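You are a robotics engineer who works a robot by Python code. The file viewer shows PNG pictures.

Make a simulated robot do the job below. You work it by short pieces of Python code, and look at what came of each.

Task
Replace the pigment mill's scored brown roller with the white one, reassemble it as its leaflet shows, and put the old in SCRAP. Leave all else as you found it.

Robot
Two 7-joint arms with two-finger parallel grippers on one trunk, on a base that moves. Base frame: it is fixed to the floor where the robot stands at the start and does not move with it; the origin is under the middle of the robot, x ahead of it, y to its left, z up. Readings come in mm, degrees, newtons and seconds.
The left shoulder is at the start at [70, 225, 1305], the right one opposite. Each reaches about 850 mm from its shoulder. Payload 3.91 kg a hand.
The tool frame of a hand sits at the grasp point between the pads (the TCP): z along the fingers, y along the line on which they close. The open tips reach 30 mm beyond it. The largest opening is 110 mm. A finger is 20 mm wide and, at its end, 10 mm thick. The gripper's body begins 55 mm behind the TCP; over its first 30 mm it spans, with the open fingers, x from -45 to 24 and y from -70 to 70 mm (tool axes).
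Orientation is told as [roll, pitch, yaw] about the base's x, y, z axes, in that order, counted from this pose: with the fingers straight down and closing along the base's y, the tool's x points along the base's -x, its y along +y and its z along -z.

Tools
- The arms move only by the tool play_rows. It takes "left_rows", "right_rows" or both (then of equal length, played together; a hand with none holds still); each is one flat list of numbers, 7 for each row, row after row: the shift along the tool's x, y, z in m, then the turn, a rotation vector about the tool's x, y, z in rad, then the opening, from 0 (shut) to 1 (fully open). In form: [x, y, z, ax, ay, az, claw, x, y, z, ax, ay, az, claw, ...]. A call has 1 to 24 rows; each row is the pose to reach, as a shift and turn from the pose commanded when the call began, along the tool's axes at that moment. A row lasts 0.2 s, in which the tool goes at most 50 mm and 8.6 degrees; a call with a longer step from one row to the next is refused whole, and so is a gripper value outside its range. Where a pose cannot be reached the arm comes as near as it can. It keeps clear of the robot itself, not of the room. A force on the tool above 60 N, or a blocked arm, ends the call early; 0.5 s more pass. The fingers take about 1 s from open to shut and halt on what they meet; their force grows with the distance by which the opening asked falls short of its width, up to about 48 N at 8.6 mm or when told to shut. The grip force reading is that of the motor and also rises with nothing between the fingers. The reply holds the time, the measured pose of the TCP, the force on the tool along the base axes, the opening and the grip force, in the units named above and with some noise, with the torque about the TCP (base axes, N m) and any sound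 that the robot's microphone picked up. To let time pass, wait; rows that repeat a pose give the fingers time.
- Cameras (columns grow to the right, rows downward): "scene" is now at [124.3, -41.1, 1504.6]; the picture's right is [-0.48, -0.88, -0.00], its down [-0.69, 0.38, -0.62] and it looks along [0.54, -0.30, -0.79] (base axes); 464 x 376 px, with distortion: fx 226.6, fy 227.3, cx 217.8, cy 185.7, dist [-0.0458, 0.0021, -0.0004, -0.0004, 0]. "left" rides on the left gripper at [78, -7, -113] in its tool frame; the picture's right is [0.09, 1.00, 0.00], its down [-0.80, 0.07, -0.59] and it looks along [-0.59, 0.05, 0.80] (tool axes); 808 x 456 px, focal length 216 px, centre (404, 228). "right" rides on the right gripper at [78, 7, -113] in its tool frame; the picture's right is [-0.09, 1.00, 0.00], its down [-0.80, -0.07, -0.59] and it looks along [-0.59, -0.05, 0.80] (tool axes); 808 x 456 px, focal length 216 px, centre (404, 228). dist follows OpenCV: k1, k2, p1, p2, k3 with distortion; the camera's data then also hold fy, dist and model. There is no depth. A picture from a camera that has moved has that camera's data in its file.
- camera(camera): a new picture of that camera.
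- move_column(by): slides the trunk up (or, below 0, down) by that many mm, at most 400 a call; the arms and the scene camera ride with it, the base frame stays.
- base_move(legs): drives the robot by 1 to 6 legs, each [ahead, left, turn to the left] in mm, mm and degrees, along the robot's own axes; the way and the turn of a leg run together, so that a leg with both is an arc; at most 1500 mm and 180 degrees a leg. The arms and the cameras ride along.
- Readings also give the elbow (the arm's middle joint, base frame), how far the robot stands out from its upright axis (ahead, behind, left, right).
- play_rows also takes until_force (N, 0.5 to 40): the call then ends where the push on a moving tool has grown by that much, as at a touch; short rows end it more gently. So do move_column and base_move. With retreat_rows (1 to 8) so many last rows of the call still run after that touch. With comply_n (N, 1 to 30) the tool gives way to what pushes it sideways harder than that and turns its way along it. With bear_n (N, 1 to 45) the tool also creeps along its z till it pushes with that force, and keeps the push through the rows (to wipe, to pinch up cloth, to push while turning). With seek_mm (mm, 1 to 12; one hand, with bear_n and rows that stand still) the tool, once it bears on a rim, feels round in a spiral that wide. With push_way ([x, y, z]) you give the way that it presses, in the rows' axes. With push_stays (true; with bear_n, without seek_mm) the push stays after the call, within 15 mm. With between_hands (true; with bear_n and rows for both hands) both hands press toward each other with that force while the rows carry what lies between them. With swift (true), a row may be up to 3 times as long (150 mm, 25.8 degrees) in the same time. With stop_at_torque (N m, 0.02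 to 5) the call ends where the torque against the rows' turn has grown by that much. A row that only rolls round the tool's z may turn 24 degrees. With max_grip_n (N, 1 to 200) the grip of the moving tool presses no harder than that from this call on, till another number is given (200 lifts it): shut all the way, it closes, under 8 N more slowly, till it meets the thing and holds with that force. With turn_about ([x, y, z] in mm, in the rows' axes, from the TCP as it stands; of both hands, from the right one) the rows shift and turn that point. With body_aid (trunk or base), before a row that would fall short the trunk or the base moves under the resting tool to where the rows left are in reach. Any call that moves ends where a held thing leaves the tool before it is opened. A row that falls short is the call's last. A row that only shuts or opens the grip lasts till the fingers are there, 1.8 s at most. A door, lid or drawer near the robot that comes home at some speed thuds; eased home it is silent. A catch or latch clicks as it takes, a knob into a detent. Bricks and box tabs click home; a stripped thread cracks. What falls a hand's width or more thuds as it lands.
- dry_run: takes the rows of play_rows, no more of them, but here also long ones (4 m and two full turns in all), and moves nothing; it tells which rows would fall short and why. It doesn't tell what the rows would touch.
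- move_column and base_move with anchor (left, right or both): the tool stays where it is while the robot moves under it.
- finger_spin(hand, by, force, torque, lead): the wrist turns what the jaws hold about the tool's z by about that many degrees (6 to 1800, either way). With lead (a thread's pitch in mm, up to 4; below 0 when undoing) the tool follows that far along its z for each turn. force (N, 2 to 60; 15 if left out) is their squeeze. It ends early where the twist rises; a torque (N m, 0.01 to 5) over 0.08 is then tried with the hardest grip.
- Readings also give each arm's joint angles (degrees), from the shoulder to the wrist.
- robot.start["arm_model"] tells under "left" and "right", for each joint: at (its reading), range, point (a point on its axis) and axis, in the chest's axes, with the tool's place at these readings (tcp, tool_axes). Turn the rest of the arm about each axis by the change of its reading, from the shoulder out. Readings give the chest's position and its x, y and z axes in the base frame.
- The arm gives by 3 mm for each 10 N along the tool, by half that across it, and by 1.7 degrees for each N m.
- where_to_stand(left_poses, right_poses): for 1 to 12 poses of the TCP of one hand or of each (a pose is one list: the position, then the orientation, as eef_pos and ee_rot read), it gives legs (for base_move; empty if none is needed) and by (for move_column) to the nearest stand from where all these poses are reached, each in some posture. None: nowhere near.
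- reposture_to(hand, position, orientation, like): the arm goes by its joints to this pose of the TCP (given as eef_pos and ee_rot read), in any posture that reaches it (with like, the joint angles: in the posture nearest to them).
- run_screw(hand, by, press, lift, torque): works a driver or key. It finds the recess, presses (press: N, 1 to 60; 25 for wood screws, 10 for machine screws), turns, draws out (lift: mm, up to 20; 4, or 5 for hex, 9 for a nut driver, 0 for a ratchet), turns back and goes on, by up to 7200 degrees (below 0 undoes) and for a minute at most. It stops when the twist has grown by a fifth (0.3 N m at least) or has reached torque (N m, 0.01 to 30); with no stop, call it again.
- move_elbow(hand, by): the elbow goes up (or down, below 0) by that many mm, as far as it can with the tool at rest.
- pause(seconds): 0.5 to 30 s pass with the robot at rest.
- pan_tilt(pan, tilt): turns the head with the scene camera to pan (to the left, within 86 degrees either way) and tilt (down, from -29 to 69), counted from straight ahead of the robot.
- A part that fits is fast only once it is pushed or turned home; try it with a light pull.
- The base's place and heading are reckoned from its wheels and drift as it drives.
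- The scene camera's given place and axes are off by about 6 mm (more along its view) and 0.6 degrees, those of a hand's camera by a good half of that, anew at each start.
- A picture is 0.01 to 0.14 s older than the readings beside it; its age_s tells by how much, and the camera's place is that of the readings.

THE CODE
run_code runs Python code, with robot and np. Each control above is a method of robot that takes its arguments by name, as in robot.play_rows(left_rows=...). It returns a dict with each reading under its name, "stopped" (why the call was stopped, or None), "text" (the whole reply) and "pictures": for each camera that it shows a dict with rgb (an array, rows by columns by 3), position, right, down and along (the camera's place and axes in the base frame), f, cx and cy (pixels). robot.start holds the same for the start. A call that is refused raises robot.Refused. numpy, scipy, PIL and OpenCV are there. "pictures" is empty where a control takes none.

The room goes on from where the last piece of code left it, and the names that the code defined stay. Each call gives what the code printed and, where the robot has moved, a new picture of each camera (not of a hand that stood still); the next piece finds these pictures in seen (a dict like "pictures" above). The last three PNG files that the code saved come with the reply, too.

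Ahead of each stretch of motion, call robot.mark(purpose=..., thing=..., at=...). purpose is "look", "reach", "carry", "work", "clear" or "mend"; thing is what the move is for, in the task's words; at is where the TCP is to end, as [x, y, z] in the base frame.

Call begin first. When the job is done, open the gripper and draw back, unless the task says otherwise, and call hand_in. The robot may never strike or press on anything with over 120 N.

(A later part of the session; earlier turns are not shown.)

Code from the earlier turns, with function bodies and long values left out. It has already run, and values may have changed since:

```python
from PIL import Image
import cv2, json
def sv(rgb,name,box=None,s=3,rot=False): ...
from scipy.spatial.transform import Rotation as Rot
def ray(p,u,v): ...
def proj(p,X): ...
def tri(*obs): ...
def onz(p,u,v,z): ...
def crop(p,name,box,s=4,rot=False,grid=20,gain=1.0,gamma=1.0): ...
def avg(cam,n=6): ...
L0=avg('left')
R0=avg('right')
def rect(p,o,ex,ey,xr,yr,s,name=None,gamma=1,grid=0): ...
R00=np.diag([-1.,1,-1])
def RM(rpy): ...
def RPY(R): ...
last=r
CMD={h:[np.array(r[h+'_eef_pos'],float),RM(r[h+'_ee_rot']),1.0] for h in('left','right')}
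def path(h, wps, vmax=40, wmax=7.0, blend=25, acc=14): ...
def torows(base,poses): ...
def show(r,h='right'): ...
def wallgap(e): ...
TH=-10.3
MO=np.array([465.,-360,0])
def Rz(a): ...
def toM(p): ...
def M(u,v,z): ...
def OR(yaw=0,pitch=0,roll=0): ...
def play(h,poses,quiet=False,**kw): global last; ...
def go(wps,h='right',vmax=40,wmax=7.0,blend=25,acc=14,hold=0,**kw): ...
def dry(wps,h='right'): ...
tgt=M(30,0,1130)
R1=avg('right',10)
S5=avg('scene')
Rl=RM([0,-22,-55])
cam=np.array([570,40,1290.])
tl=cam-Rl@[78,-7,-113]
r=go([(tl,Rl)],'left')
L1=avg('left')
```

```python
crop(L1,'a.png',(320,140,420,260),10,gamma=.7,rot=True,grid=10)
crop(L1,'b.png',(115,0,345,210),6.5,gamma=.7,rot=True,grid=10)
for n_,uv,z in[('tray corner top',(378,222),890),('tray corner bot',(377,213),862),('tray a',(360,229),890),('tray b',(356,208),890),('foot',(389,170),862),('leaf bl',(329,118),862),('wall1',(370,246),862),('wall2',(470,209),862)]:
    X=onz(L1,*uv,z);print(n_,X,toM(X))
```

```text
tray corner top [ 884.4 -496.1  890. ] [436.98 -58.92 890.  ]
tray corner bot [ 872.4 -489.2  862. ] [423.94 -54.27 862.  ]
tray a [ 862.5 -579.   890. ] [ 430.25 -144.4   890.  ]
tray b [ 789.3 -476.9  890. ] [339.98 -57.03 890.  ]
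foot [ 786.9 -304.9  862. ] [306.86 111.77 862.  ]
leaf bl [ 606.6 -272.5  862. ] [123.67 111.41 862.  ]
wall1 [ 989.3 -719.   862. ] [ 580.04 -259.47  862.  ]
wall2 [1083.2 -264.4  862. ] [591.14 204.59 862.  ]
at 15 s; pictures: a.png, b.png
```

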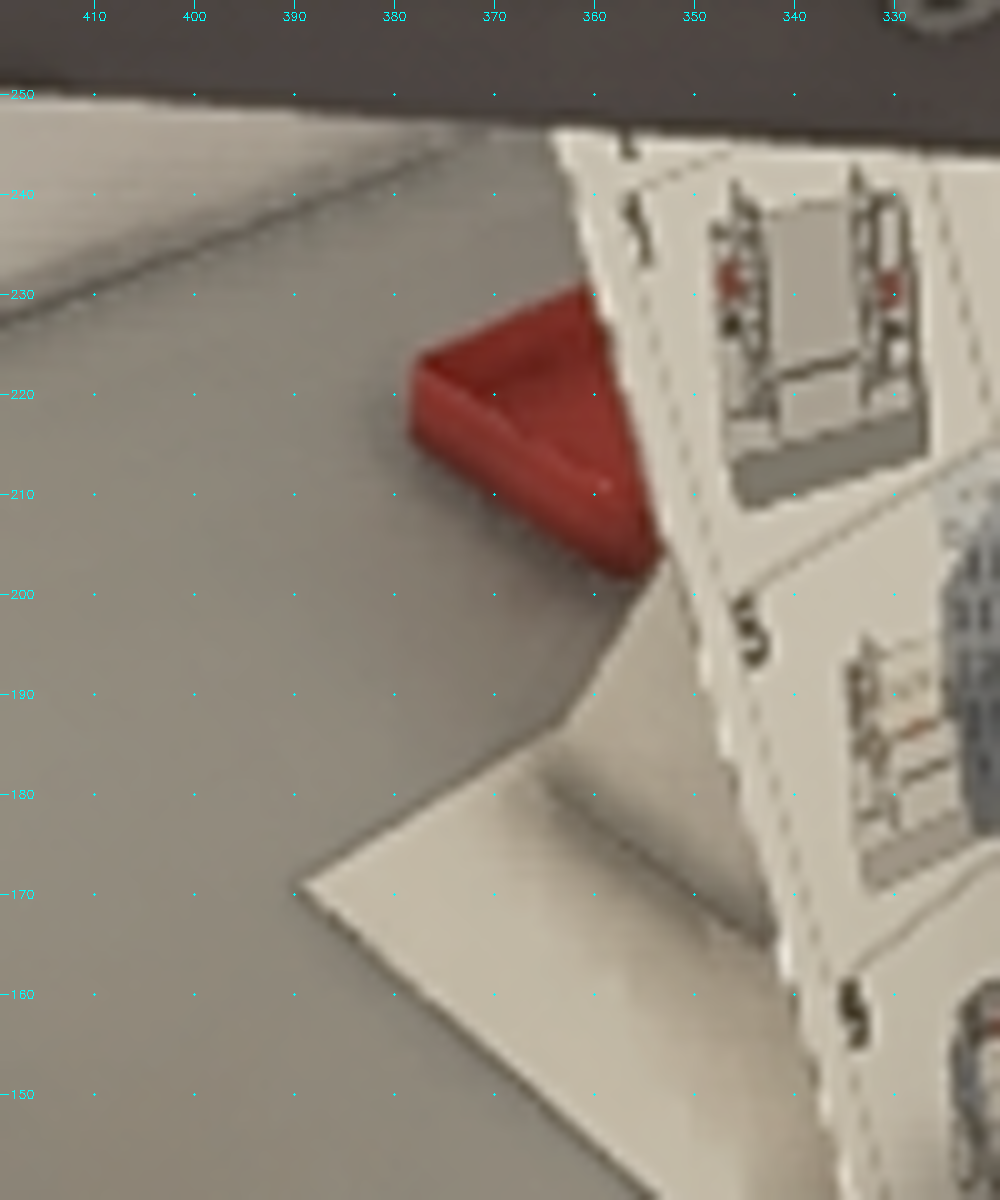

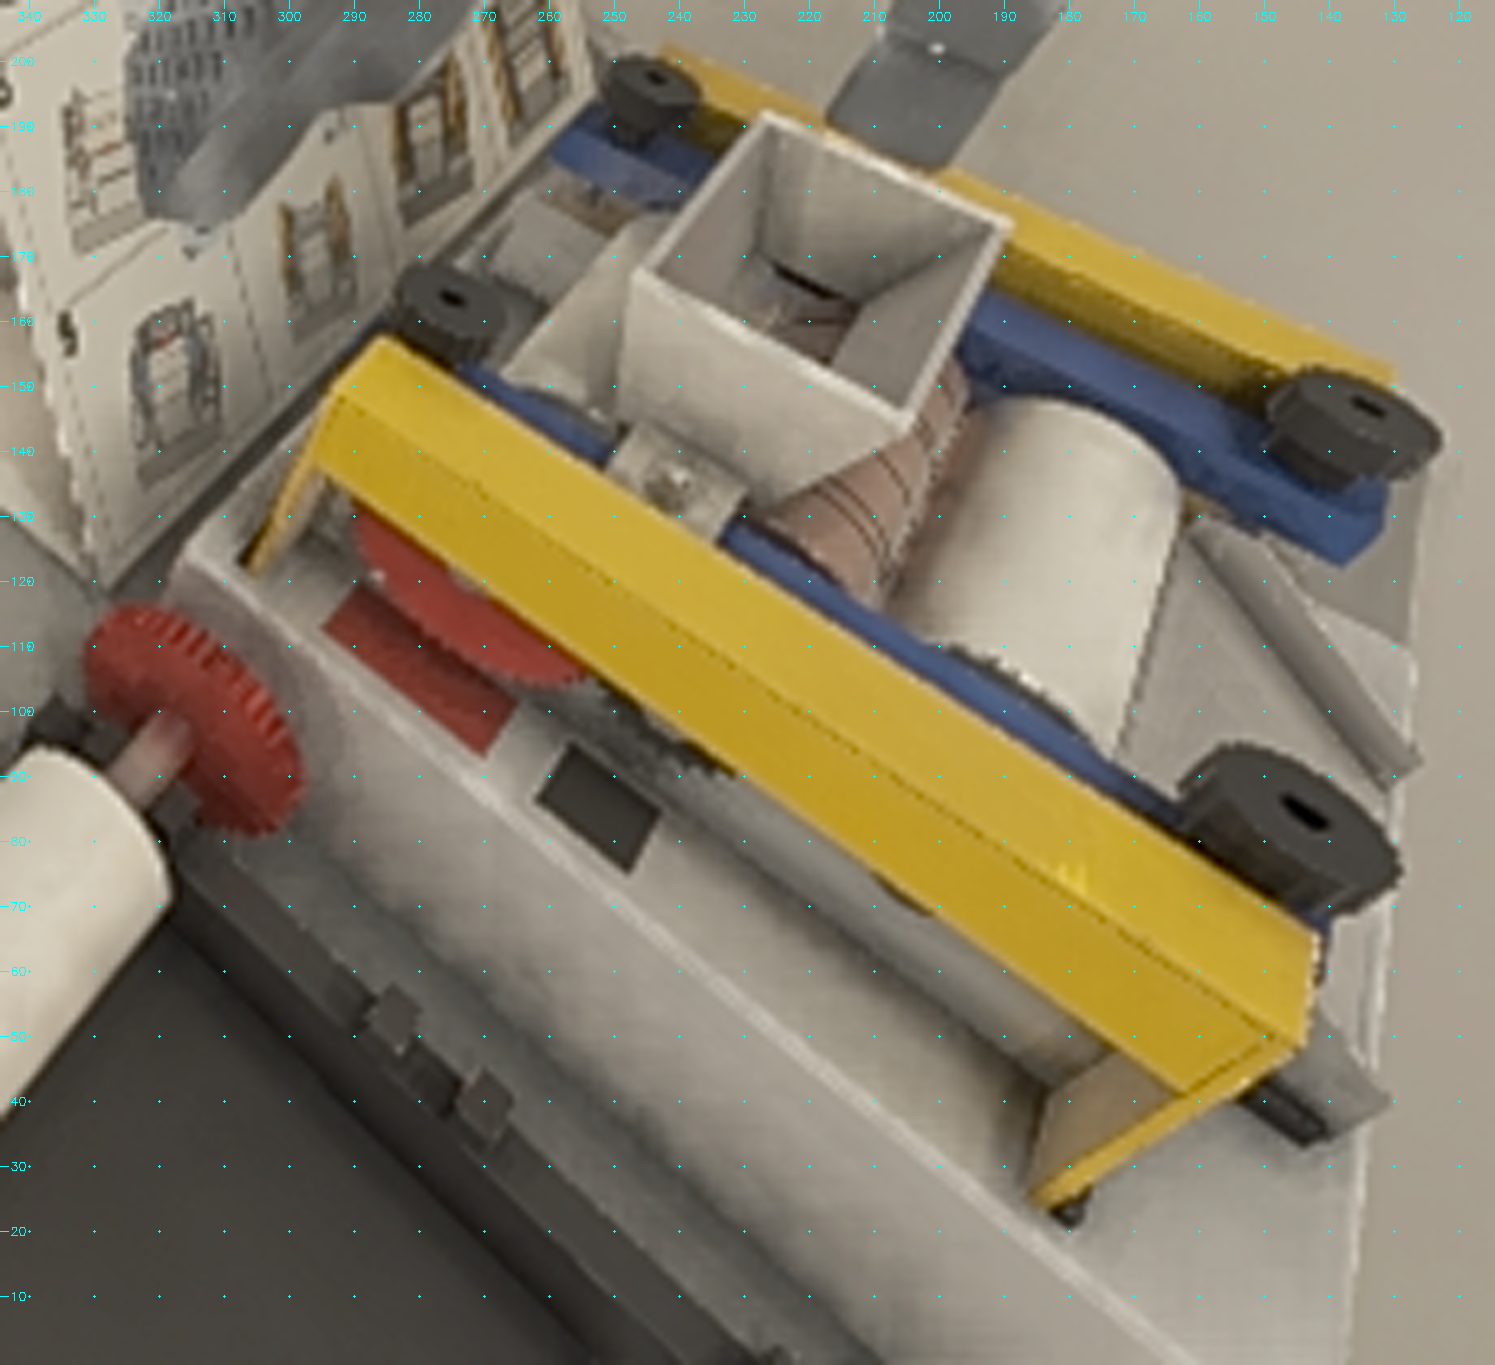

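```python
MO=M(0,-7,0);TH=-10.7
L0b=L0
obs={
'nFL':[(L0,198.5,10),(R1,482.5,11.5),(R0,467,208.5),(L1,143.7,84.4)],
'nFR':[(R1,291.5,32.5),(R0,354,199),(L1,134.2,147.2)],
'nBL':[(R1,464.3,196.3),(L0,226,146.3),(L1,275,163.7)],
'nBR':[(R1,342,204.7),(L0,113.5,117.5),(L1,243.6,197.7)],
'hBL':[(L1,247.3,167.7),(R1,450.8,182.7),(L0,197,125.5)],
'hFL':[(L1,205,144.1),(R1,454,122.7),(L0,184,79)],
'hFR':[(L1,188.7,175.3),(R1,336.3,133.2),(L0,83,49.5)],
'hBR':[(L1,227,192.6),(R1,349.8,190),(L0,107,103)],
'pinL':[(L1,240,135.7),(R1,465.6,144.2),(L0,224.5,105)],
'pinR':[(R1,331.9,155),(R0,358,249)],
'gLbi':[(L1,285.7,157.7),(L0,242,153.5)],
'gLbo':[(L1,293,149.5),(L0,259,155.5)],
'gLfi':[(L1,141.7,65.3),(L0,219,8.5)],
'gLfo':[(L1,143.7,48.7),(L0,244,17)],
'gLfootf':[(L1,185.3,24.1),(L0,274.5,27)],
'gLfootb':[(L1,306,120.7),(L0,280.5,143)],
'gRfo':[(R1,242.9,27.4),(R0,322.5,188.5),(L1,130,152.5)],
'earFL':[(R1,476.5,130),(L1,233.5,125.5)],
'capRfi':[(R1,310,12.5),(R0,366,181),(L1,138,122)],
'redmark':[(L1,269.8,93),(L0,278.5,106.5)],
'blackmark':[(L1,247.8,75),(L0,277,85)],
}
for k,o in obs.items():
    X,e=tri(*o);print(k,toM(X),e)
_=rect(R1,M(0,0,1003),-Rz(TH)[:,1],-Rz(TH)[:,0],(-150,150),(-130,130),5,'a.png',gamma=.7,grid=20)
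```

```text
nFL [ -79.26   75.59 1009.2 ] [3.3, 1.3, 1.7, 1.1]
nFR [ -80.31  -76.15 1007.4 ] [0.8, 0.3, 0.6]
nBL [  80.97   75.33 1009.2 ] [0.5, 2.0, 1.6]
nBR [  81.22  -76.26 1008.  ] [0.7, 1.6, 1.0]
hBL [  52.04   54.5  1029.  ] [0.9, 0.4, 1.1]
hFL [  -5.07   54.59 1029.  ] [1.4, 1.8, 2.3]
hFR [  -5.12  -54.51 1026.1 ] [1.4, 1.3, 2.6]
hBR [  53.22  -55.7  1025.6 ] [2.1, 0.3, 2.4]
pinL [ 23.09  75.18 996.5 ] [1.3, 0.4, 1.6]
pinR [ 23.75 -76.94 990.7 ] [0.1, 0.1]
gLbi [ 90.05  91.4  999.2 ] [2.8, 2.8]
gLbo [ 89.6  114.21 994.  ] [1.7, 1.7]
gLfi [-85.8   91.35 998.8 ] [2.2, 2.2]
gLfo [ -85.66  119.15 1000.4 ] [1.7, 1.7]
gLfootf [-85.52 115.72 915.7 ] [2.2, 2.2]
gLfootb [ 89.77 114.95 914.8 ] [2.9, 2.9]
gRfo [ -87.72 -118.77  997.3 ] [1.2, 1.4, 1.1]
earFL [  9.62  86.17 994.2 ] [0.1, 0.1]
capRfi [-94.22 -65.55 971.1 ] [3.6, 3.6, 3.1]
redmark [ 24.46 114.82 916.2 ] [1.7, 1.7]
blackmark [ -9.01 114.2  915.1 ] [2.1, 2.1]
at 15 s; pictures: a.png
```

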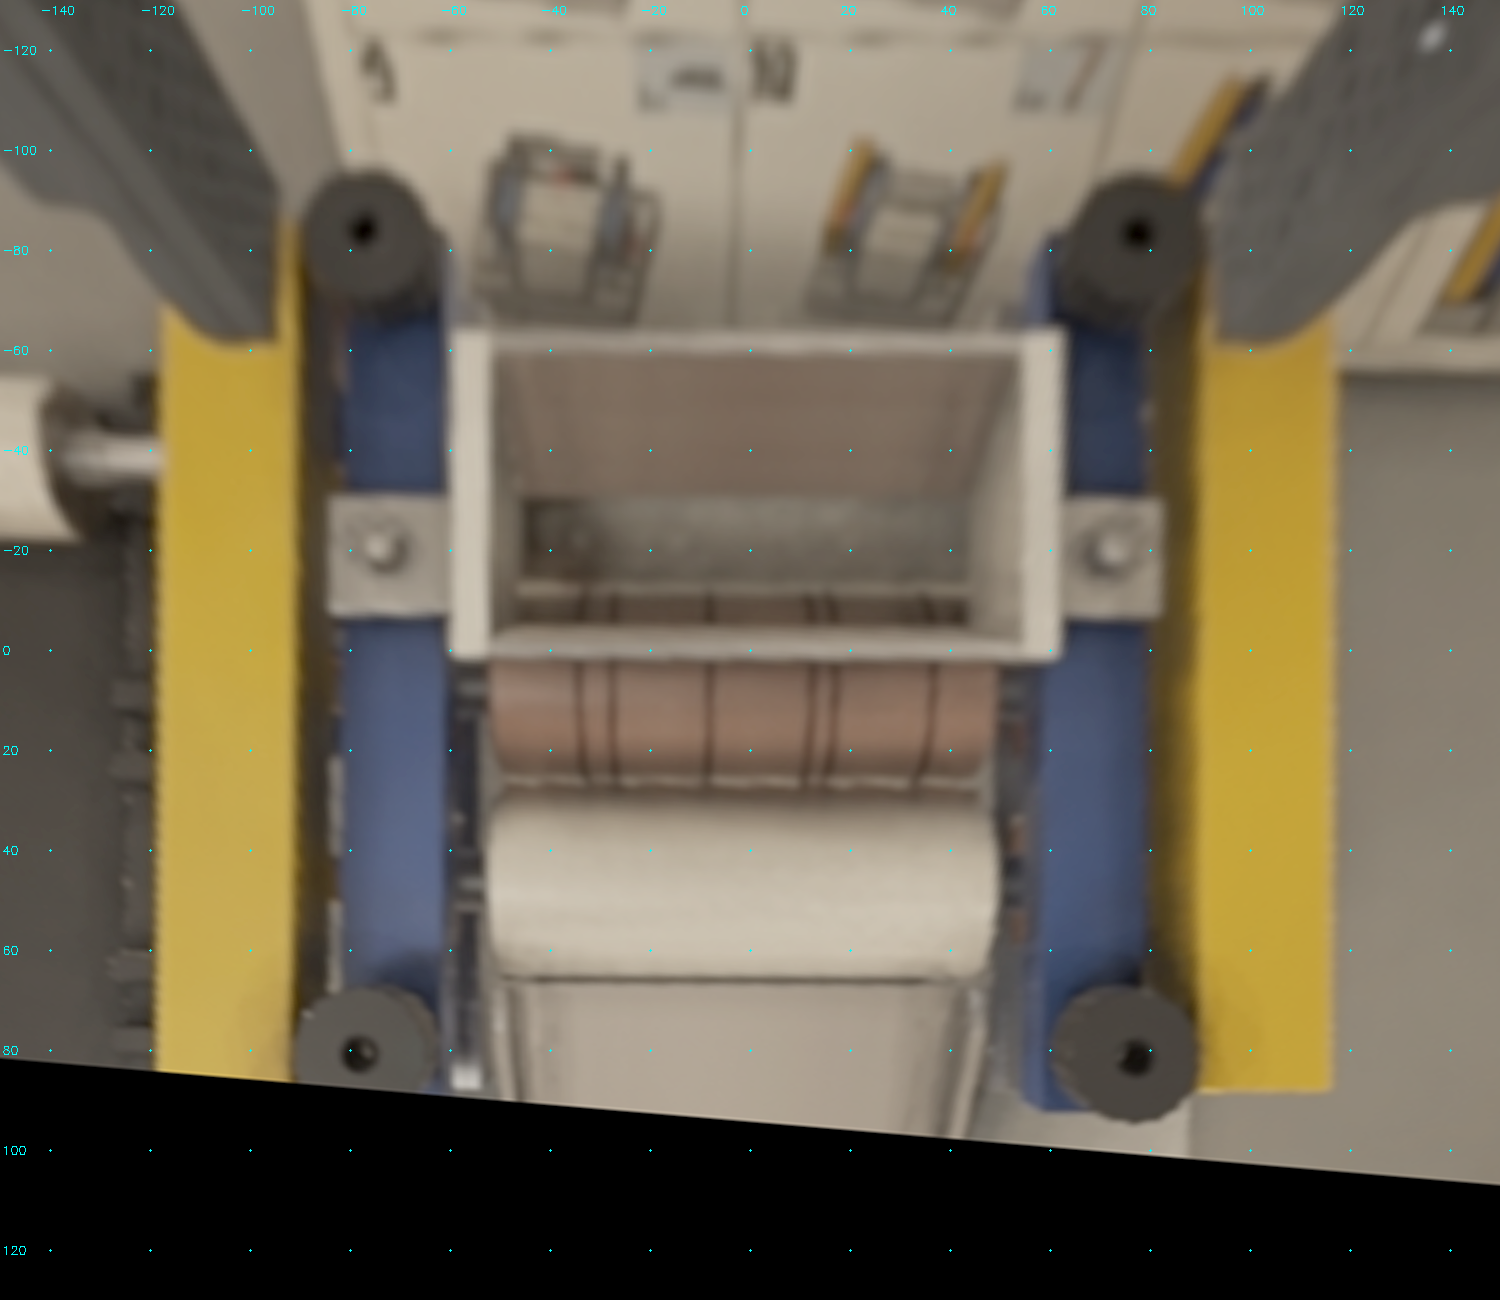

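```python
def overlay(p,lines,name,box,s=5,rot=False,gamma=.75):
    x0,y0,x1,y1=box
    a=((p['rgb'][y0:y1,x0:x1]/255.)**gamma*255).astype(np.uint8)
    a=cv2.resize(a,None,fx=s,fy=s,interpolation=cv2.INTER_CUBIC)
    for L in lines:
        uv=proj(p,[M(*q) for q in L]);uv=(uv-[x0,y0]+.5)*s
        cv2.polylines(a,[np.round(uv*8).astype(np.int32)],False,(0,255,0),1,cv2.LINE_AA,3)
    if rot:a=a[::-1,::-1].copy()
    if name: Image.fromarray(a).save(name)
    return a
def ring(u,v,z,r_): return [(u+r_*np.cos(t),v,z+r_*np.sin(t)) for t in np.linspace(0,2*np.pi,40)]
def hring(u,v,z,r_): return [(u+r_*np.cos(t),v+r_*np.sin(t),z) for t in np.linspace(0,2*np.pi,40)]
def box3(u0,u1,v0,v1,z): return [(u0,v0,z),(u1,v0,z),(u1,v1,z),(u0,v1,z),(u0,v0,z)]
crop(L1,'a.png',(285,0,425,130),9,gamma=.6,grid=10)
crop(R1,'b.png',(490,0,690,200),6,gamma=.55,grid=10)
crop(L0,'c.png',(285,10,435,185),7,gamma=.6,grid=10)
```

```text
at 15 s; pictures: a.png, b.png, c.png
```

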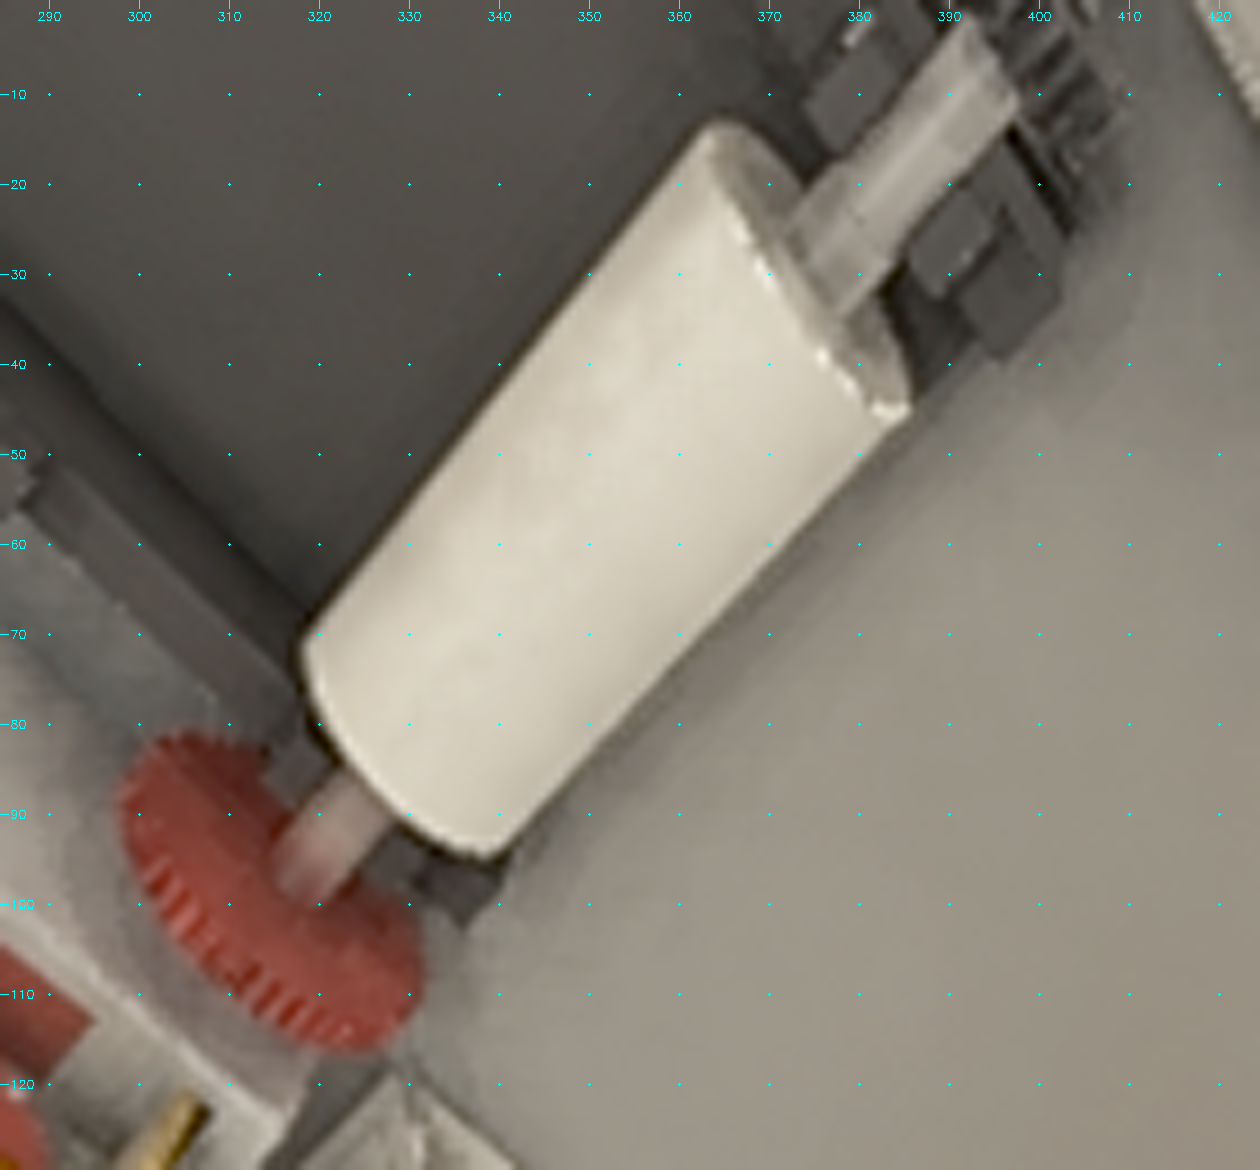

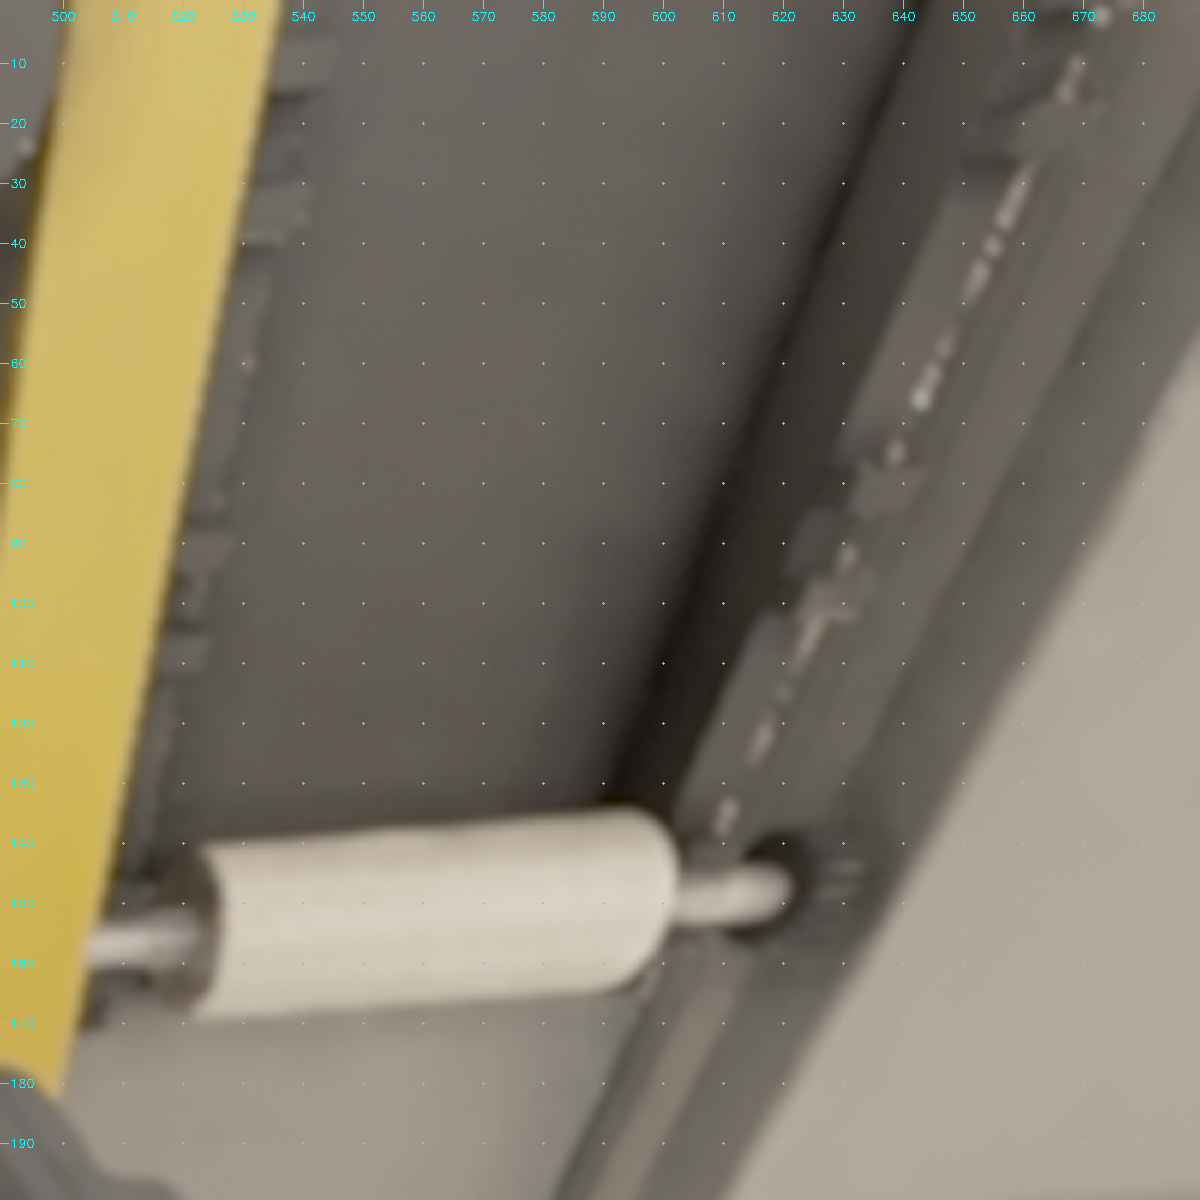

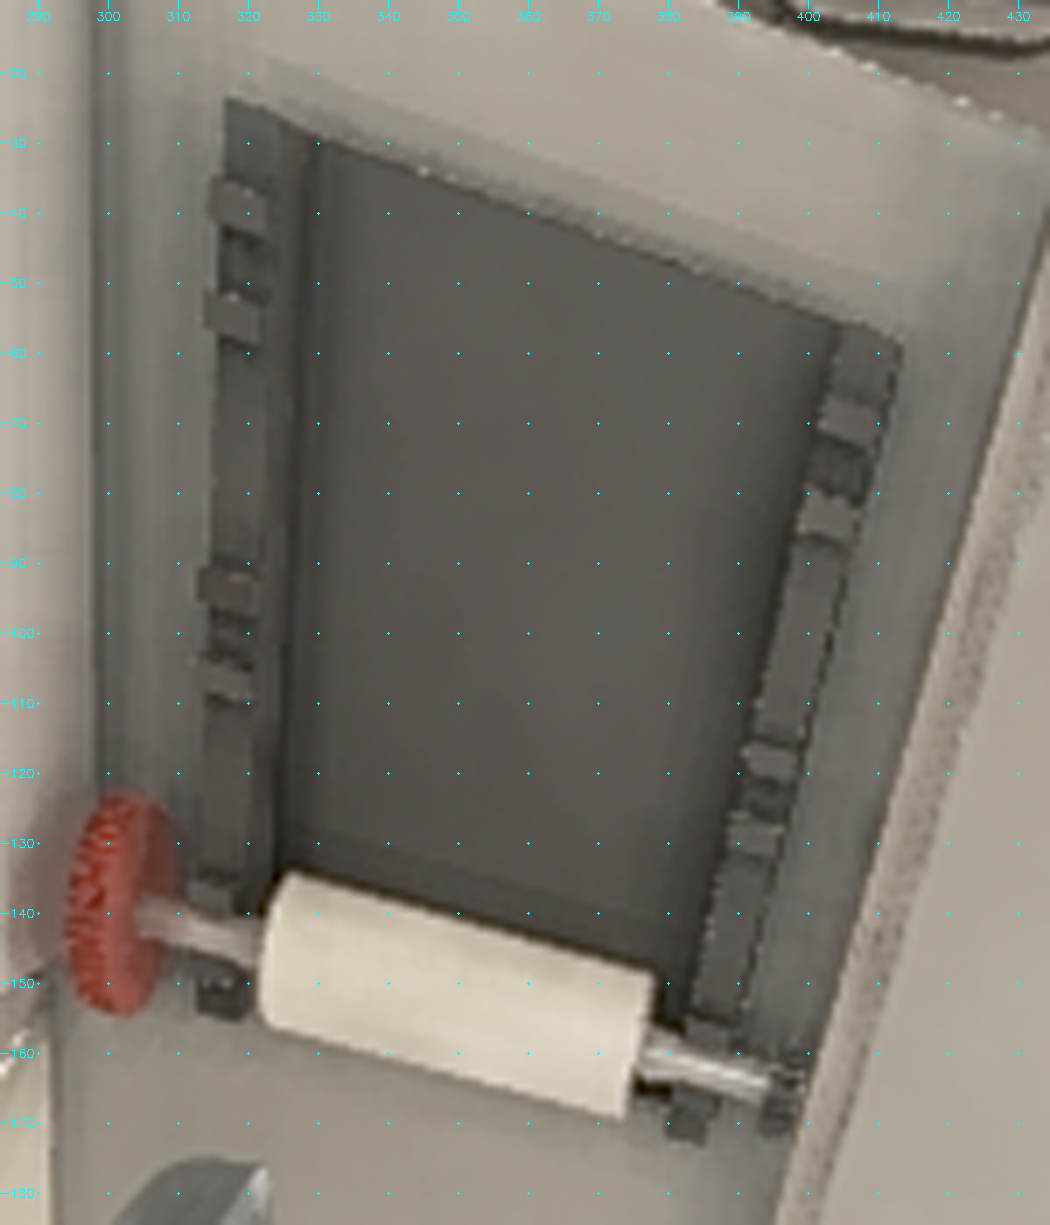

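```python
from scipy.optimize import least_squares
from scipy.spatial import ConvexHull
for p in (L0,L1): p['cam']='L'
for p in (R0,R1): p['cam']='R'
def corr(p,d):
    A=np.stack([p['right'],p['down'],p['along']],1)
    B=A@Rot.from_rotvec(np.radians(d[3:6])).as_matrix()
    q=dict(p);q['position']=p['position']+A@d[:3];q['right'],q['down'],q['along']=B.T
    return q
obs['rackA']=[(L0,318.5,38.5),(R1,540,11)]
obs['rackB']=[(L0,318,54.5),(R1,535,35)]
obs['rackC']=[(L0,317,93.5),(R1,524,91.5),(L1,269.7,39.7)]
obs['rackD']=[(L0,316.5,107),(R1,520,108.5),(L1,284,53)]
obs['rackE']=[(L0,403,83),(R1,666,21)]
obs['rackF']=[(L0,394.5,118),(R1,637,81)]
obs['rackG']=[(L0,392.5,128.5),(R1,629,99.5)]
obs['cloth1']=[(L0,427,217),(R1,657,204),(L1,510,22)]
obs['cloth2']=[(R1,607,272),(L1,536,124)]
obs['leafBR']=[(R1,248.5,191.5),(L0,70,92)]
for k in ('capRfi','gLbi','gLbo'): obs.pop(k,None)
def BA(obs,verbose=True):
    ks=list(obs);X0=np.array([tri(*obs[k])[0] for k in ks])
    def res(x):
        D={'L':x[:6],'R':x[6:12]};out=[];cache={}
        for i,k in enumerate(ks):
            for p,u,v in obs[k]:
                if id(p) not in cache: cache[id(p)]=corr(p,D[p['cam']])
                out+=list((proj(cache[id(p)],x[12+3*i:15+3*i])[0]-[u,v])/0.7)
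        return np.r_[out,x[:3]/2.5,x[3:6]/.35,x[6:9]/2.5,x[9:12]/.35]
    s=least_squares(res,np.r_[np.zeros(12),X0.ravel()],loss='soft_l1')
    if verbose:
        print('L',s.x[:6],'R',s.x[6:12],'rms',np.sqrt(np.mean(s.fun**2)))
        for i,k in enumerate(ks): print(k,toM(s.x[12+3*i:15+3*i]))
    return {'L':s.x[:6],'R':s.x[6:12]}
DC=BA(obs)
def C(p): return corr(p,DC[p['cam']])
def sil(p,seed,thr):
    g=cv2.resize(p['rgb'].astype(np.float32).mean(2),None,fx=4,fy=4,interpolation=cv2.INTER_CUBIC)
    m=(g>thr).astype(np.uint8);m=cv2.morphologyEx(m,cv2.MORPH_OPEN,np.ones((45,45),np.uint8) if 0 else cv2.getStructuringElement(cv2.MORPH_ELLIPSE,(9,9)))
    return m
_=overlay(C(L1),[ring(80,v,905,22.5) for v in(187,297)]+[ring(80,140,905,30)],'a.png',(285,0,425,130),7)
_=overlay(C(L0),[ring(80,v,905,22.5) for v in(187,297)]+[ring(80,140,905,30)],'b.png',(285,100,435,185),7)
_=overlay(C(R1),[ring(80,v,905,22.5) for v in(187,297)],'c.png',(490,110,650,190),7)
```

```text
L [ 2.86  0.61  0.15 -0.34 -0.02  0.22] R [-0.44  0.86  3.23 -0.28  0.24  0.06] rms 0.459901356909174
nFL [ -76.46   76.74 1007.36]
nFR [ -76.88  -74.93 1007.04]
nBL [  84.01   75.93 1008.25]
nBR [  83.43  -74.84 1007.96]
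hBL [  55.08   55.02 1027.73]
hFL [  -2.53   55.22 1027.29]
hFR [  -2.55  -53.96 1024.41]
hBR [  55.75  -54.72 1025.28]
pinL [ 26.26  75.83 994.61]
pinR [ 27.21 -75.92 990.2 ]
gLfi [-83.72  94.36 998.47]
gLfo [-83.41 121.92 999.72]
gLfootf [-82.84 119.13 915.8 ]
gLfootb [ 92.08 118.12 916.37]
gRfo [ -84.31 -117.19  997.72]
earFL [ 13.04  86.26 993.58]
redmark [ 27.25 117.96 917.05]
blackmark [ -6.35 117.43 915.73]
rackA [-85.96 175.14 889.34]
rackB [-64.95 175.18 889.49]
rackC [ -6.12 175.86 890.59]
rackD [ 15.27 175.83 890.07]
rackE [-64.82 324.89 891.25]
rackF [ -5.92 323.92 891.26]
rackG [ 15.19 324.74 890.94]
cloth1 [191.5  455.68 901.97]
cloth2 [368.45 447.39 905.15]
leafBR [ 131.4  -319.76  842.36]
at 15 s; pictures: a.png, b.png, c.png
```

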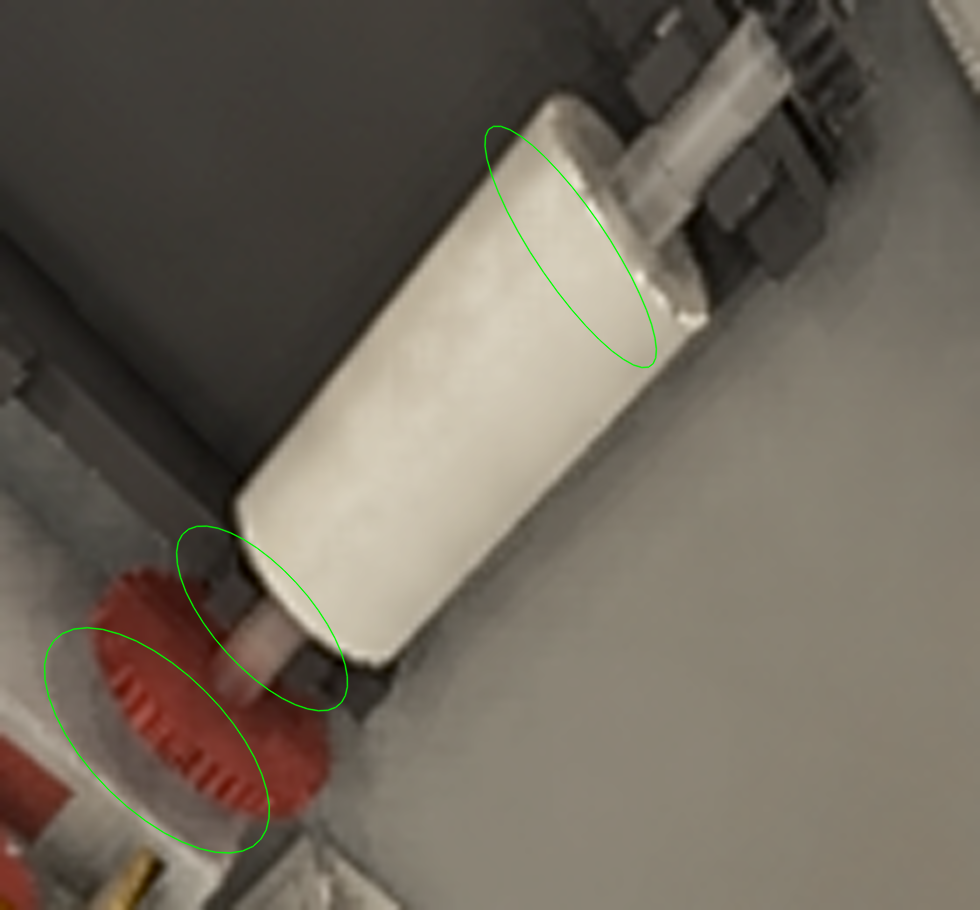

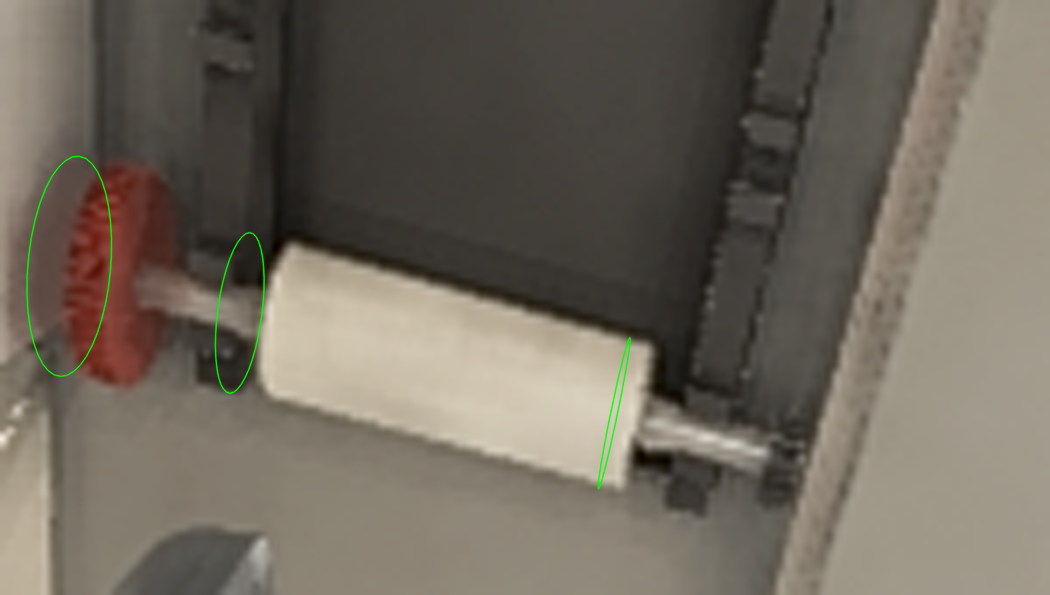

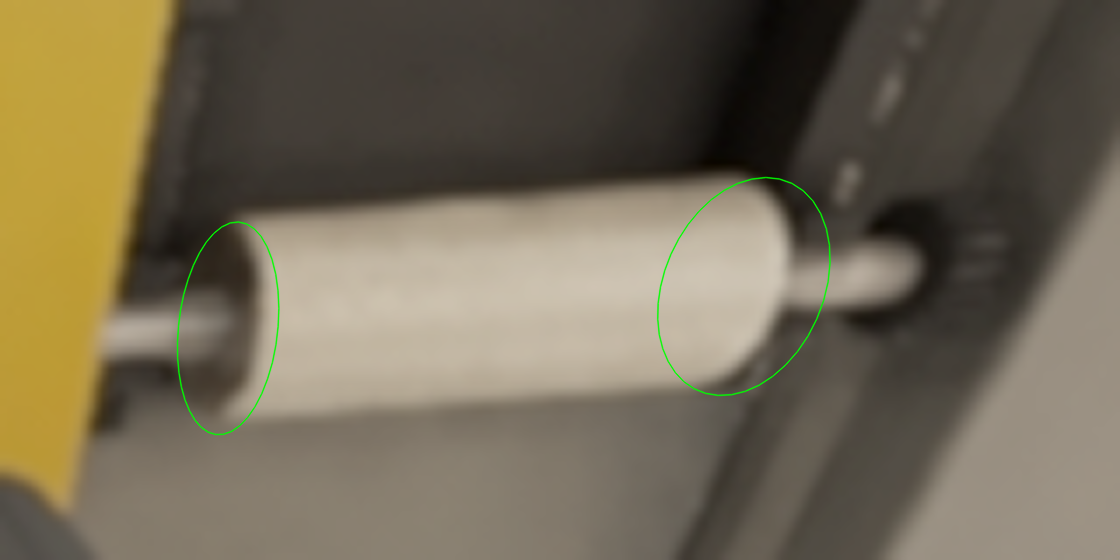

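```python
robot.mark(purpose="reach",thing="left guard",at=list(M(-6,106,1020)))
r=go([(M(-4,100,1095),OR(),50),(M(-6,106,1050),OR(),44)])
R2=avg('right',10);R2['cam']='R'
crop(R2,'a.png',(220,0,580,260),4.2,gamma=.7,rot=True)
L2=avg('left');L2['cam']='L'
crop(L2,'b.png',(115,0,345,210),6,gamma=.7,rot=True,grid=10)
```

```text
t 16.4 pos [473.8, -260.5, 1052.0] M [  -9.9  106.4 1052. ] rot [0.1, -0.1, -11.0] F [-0.5, 0.6, 0.3] T [-0.03, -0.04, 0.01] w 44.5 gf 0.1 
   q [-51.2, 136.7, 39.7, 107.8, -61.3, 19.3, 158.3] elb [258.1, -421.9, 1434.5] wallgap 177 stop None
   >> right joints allow a turn about the tool's z of: [20.0, -330.0]
at 16 s; pictures: scene, right, a.png, b.png
```

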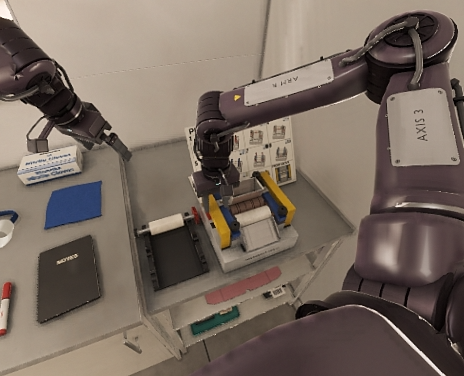

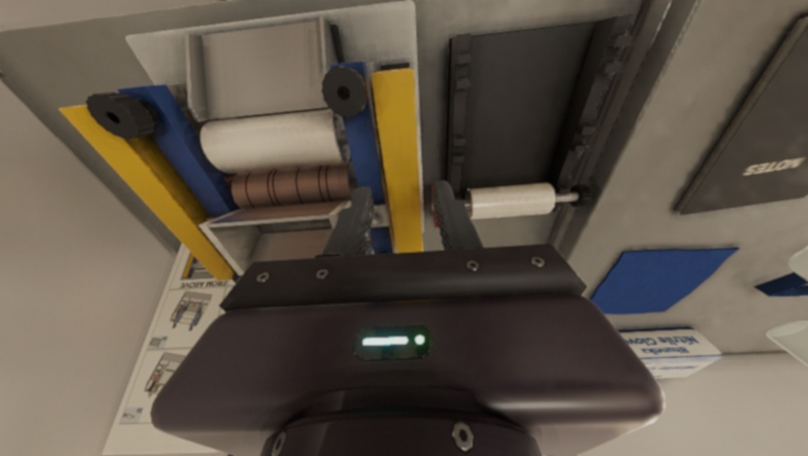

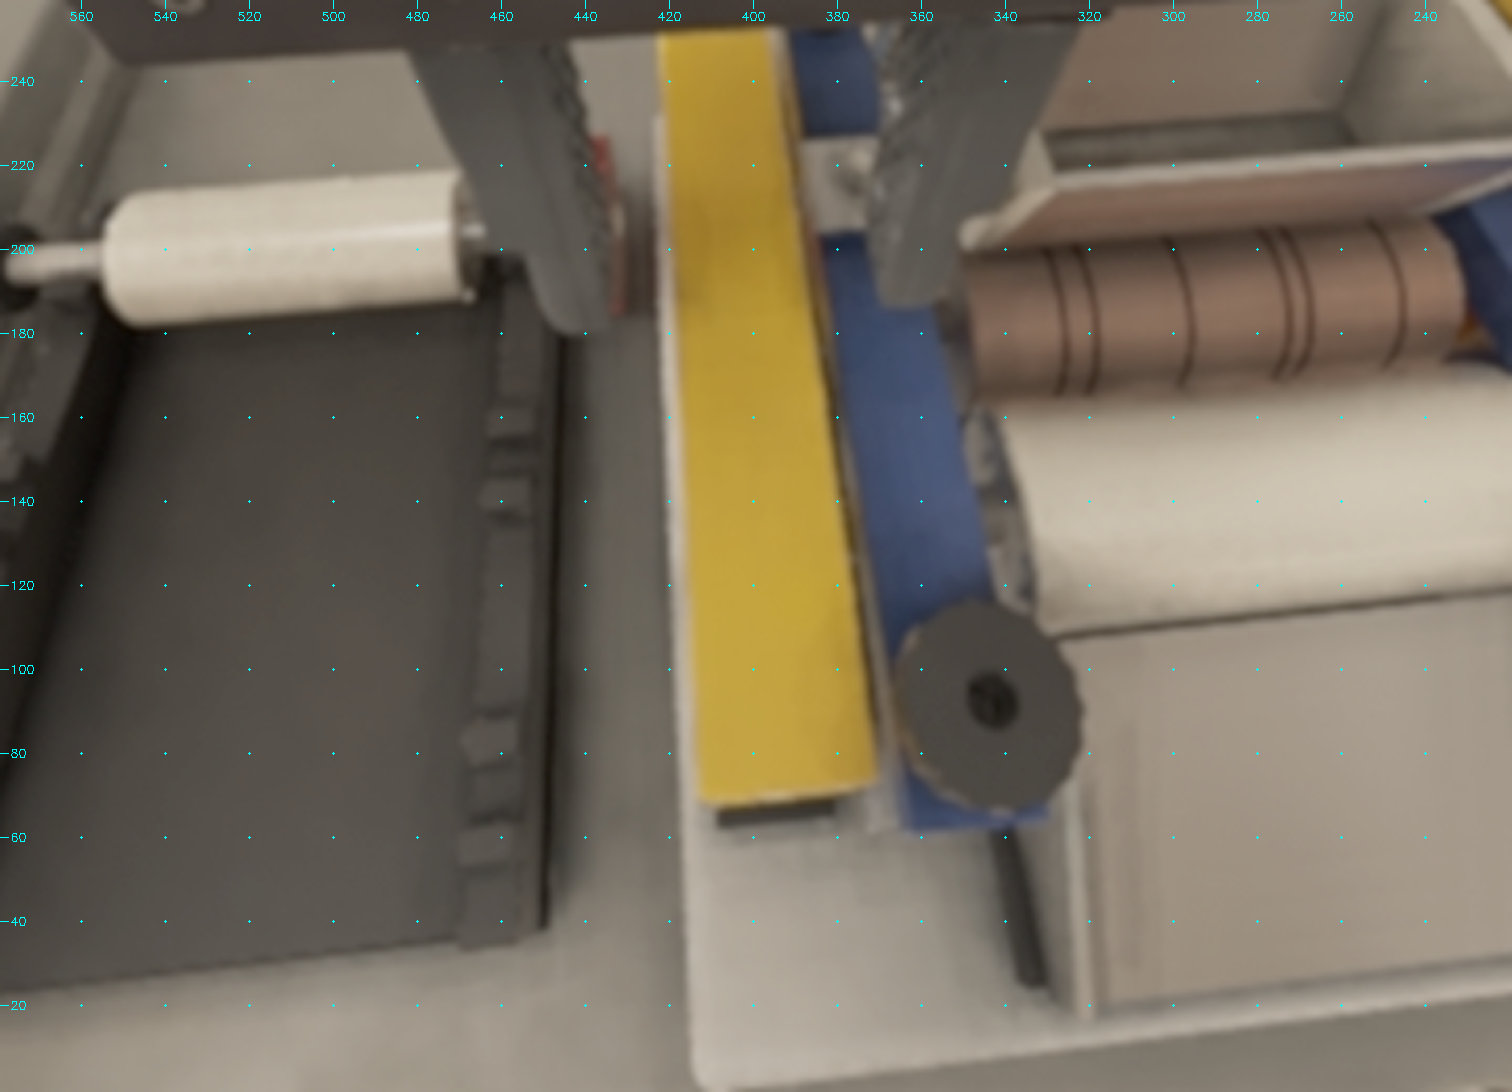

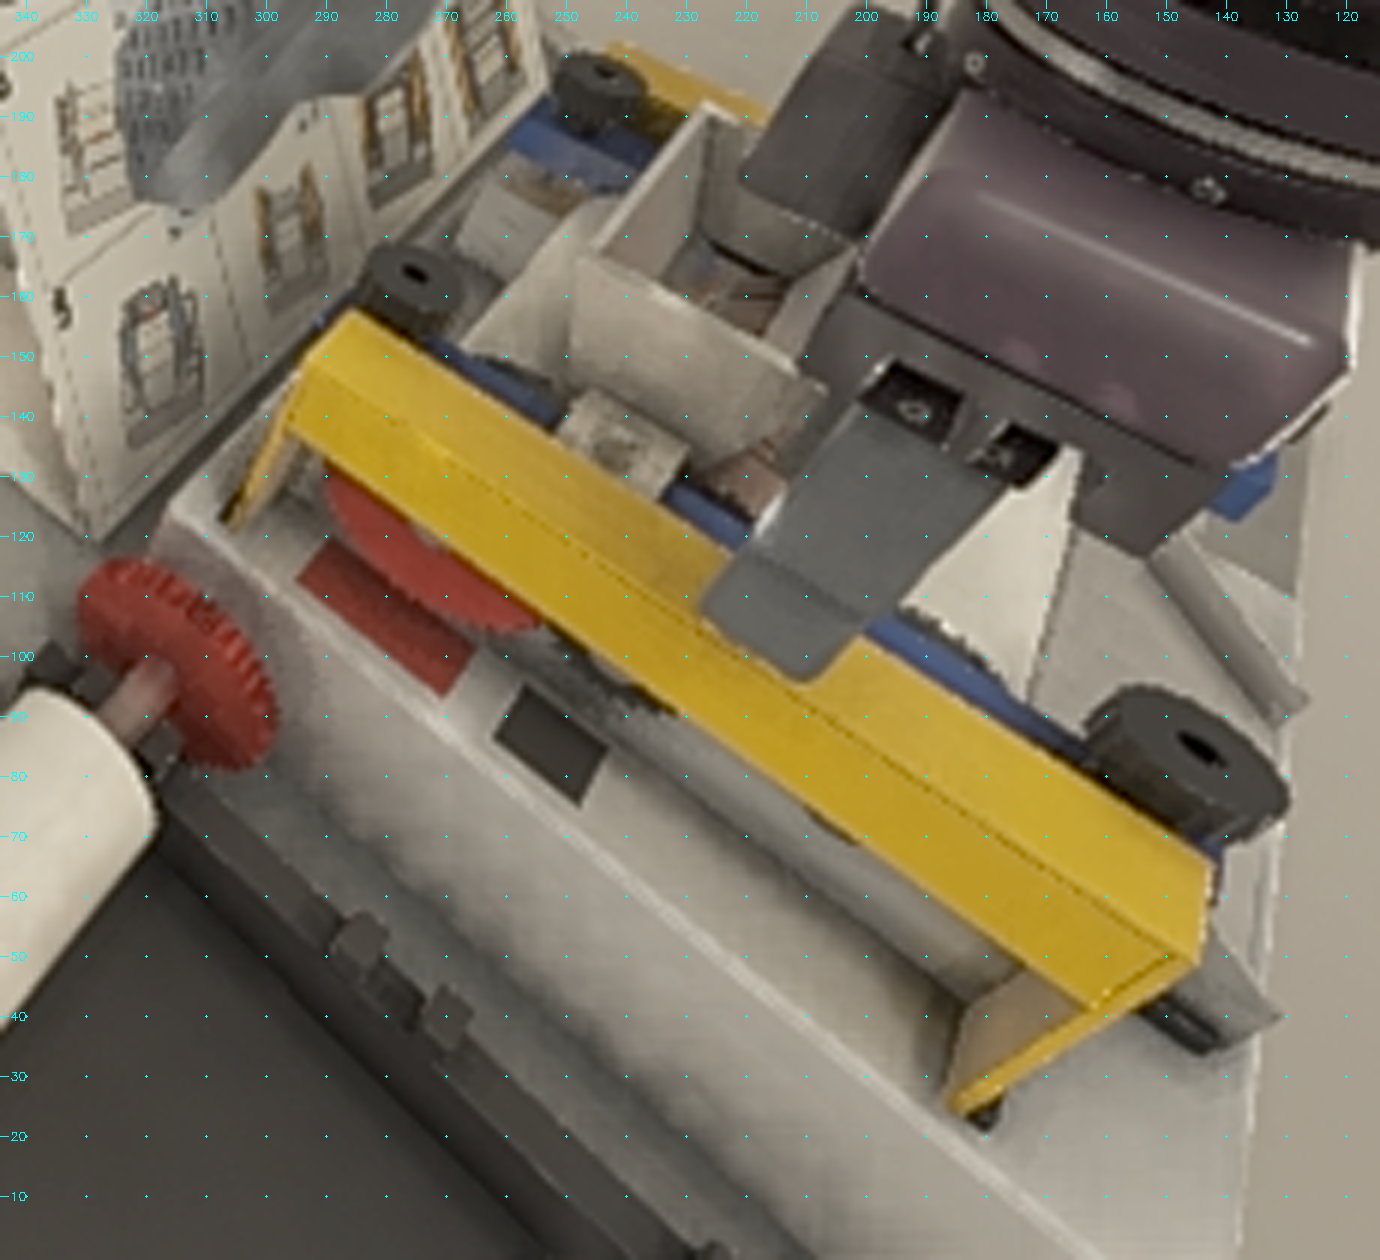

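```python
def state(n=6,h='right'):
    rs=[robot.camera(camera='scene') for _ in range(n)]
    p=np.mean([q[h+'_eef_pos'] for q in rs],0);o=np.mean([q[h+'_ee_rot'] for q in rs],0);F=np.mean([q[h+'_force'] for q in rs],0);T=np.mean([q[h+'_torque'] for q in rs],0)
    print('now M',toM(p),'rot',o,'F(M)',Rz(TH).T@F,'T(M)',Rz(TH).T@T,'w',rs[-1][h+'_width'],'| cmd',toM(CMD[h][0]),RPY(CMD[h][1]),'t',rs[-1]['t'],'chest',rs[-1]['chest position'])
    return p,o,F,T
_=state()
obs['nFL'].append((R2,343,92.3));obs['nFR'].append((R2,116,117.5))
obs['gLfi'].append((R2,370.5,73.3));obs['gLfo'].append((R2,413,67.5))
obs['gRfo'].append((R2,60.5,108))
obs['rackA'].append((R2,463.5,58));obs['rackB'].append((R2,462.5,83));obs['rackC'].append((R2,459,141));obs['rackD'].append((R2,458,159))
obs['cloth1'].append((R2,624,252));obs['cloth2'].append((R2,593,312))
obs['capLfo']=[(R2,364.5,61),(R0,470,188)]
obs['capRfo']=[(R2,120,89),(R0,350,181),(L1,131.5,135)]
DC=BA(obs)
_=rect(C(R2),M(0,0,998),-Rz(TH)[:,1],-Rz(TH)[:,0],(-150,-20),(-70,130),6,'a.png',gamma=.7,grid=10)
crop(R2,'b.png',(50,0,370,260),4.6,gamma=.7,rot=True)
```

```text
Traceback (most recent call last):
  File "code18", line 7, in <module>
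    _=state()
  File "code18", line 4, in state
    p=np.mean([q[h+'_eef_pos'] for q in rs],0);o=np.mean([q[h+'_ee_rot'] for q in rs],0);F=np.mean([q[h+'_force'] for q in rs],0);T=np.mean([q[h+'_torque'] for q in rs],0)
               ~^^^^^^^^^^^^^^
KeyError: 'right_eef_pos'
at 16 s; pictures: none, as the robot has not moved
```

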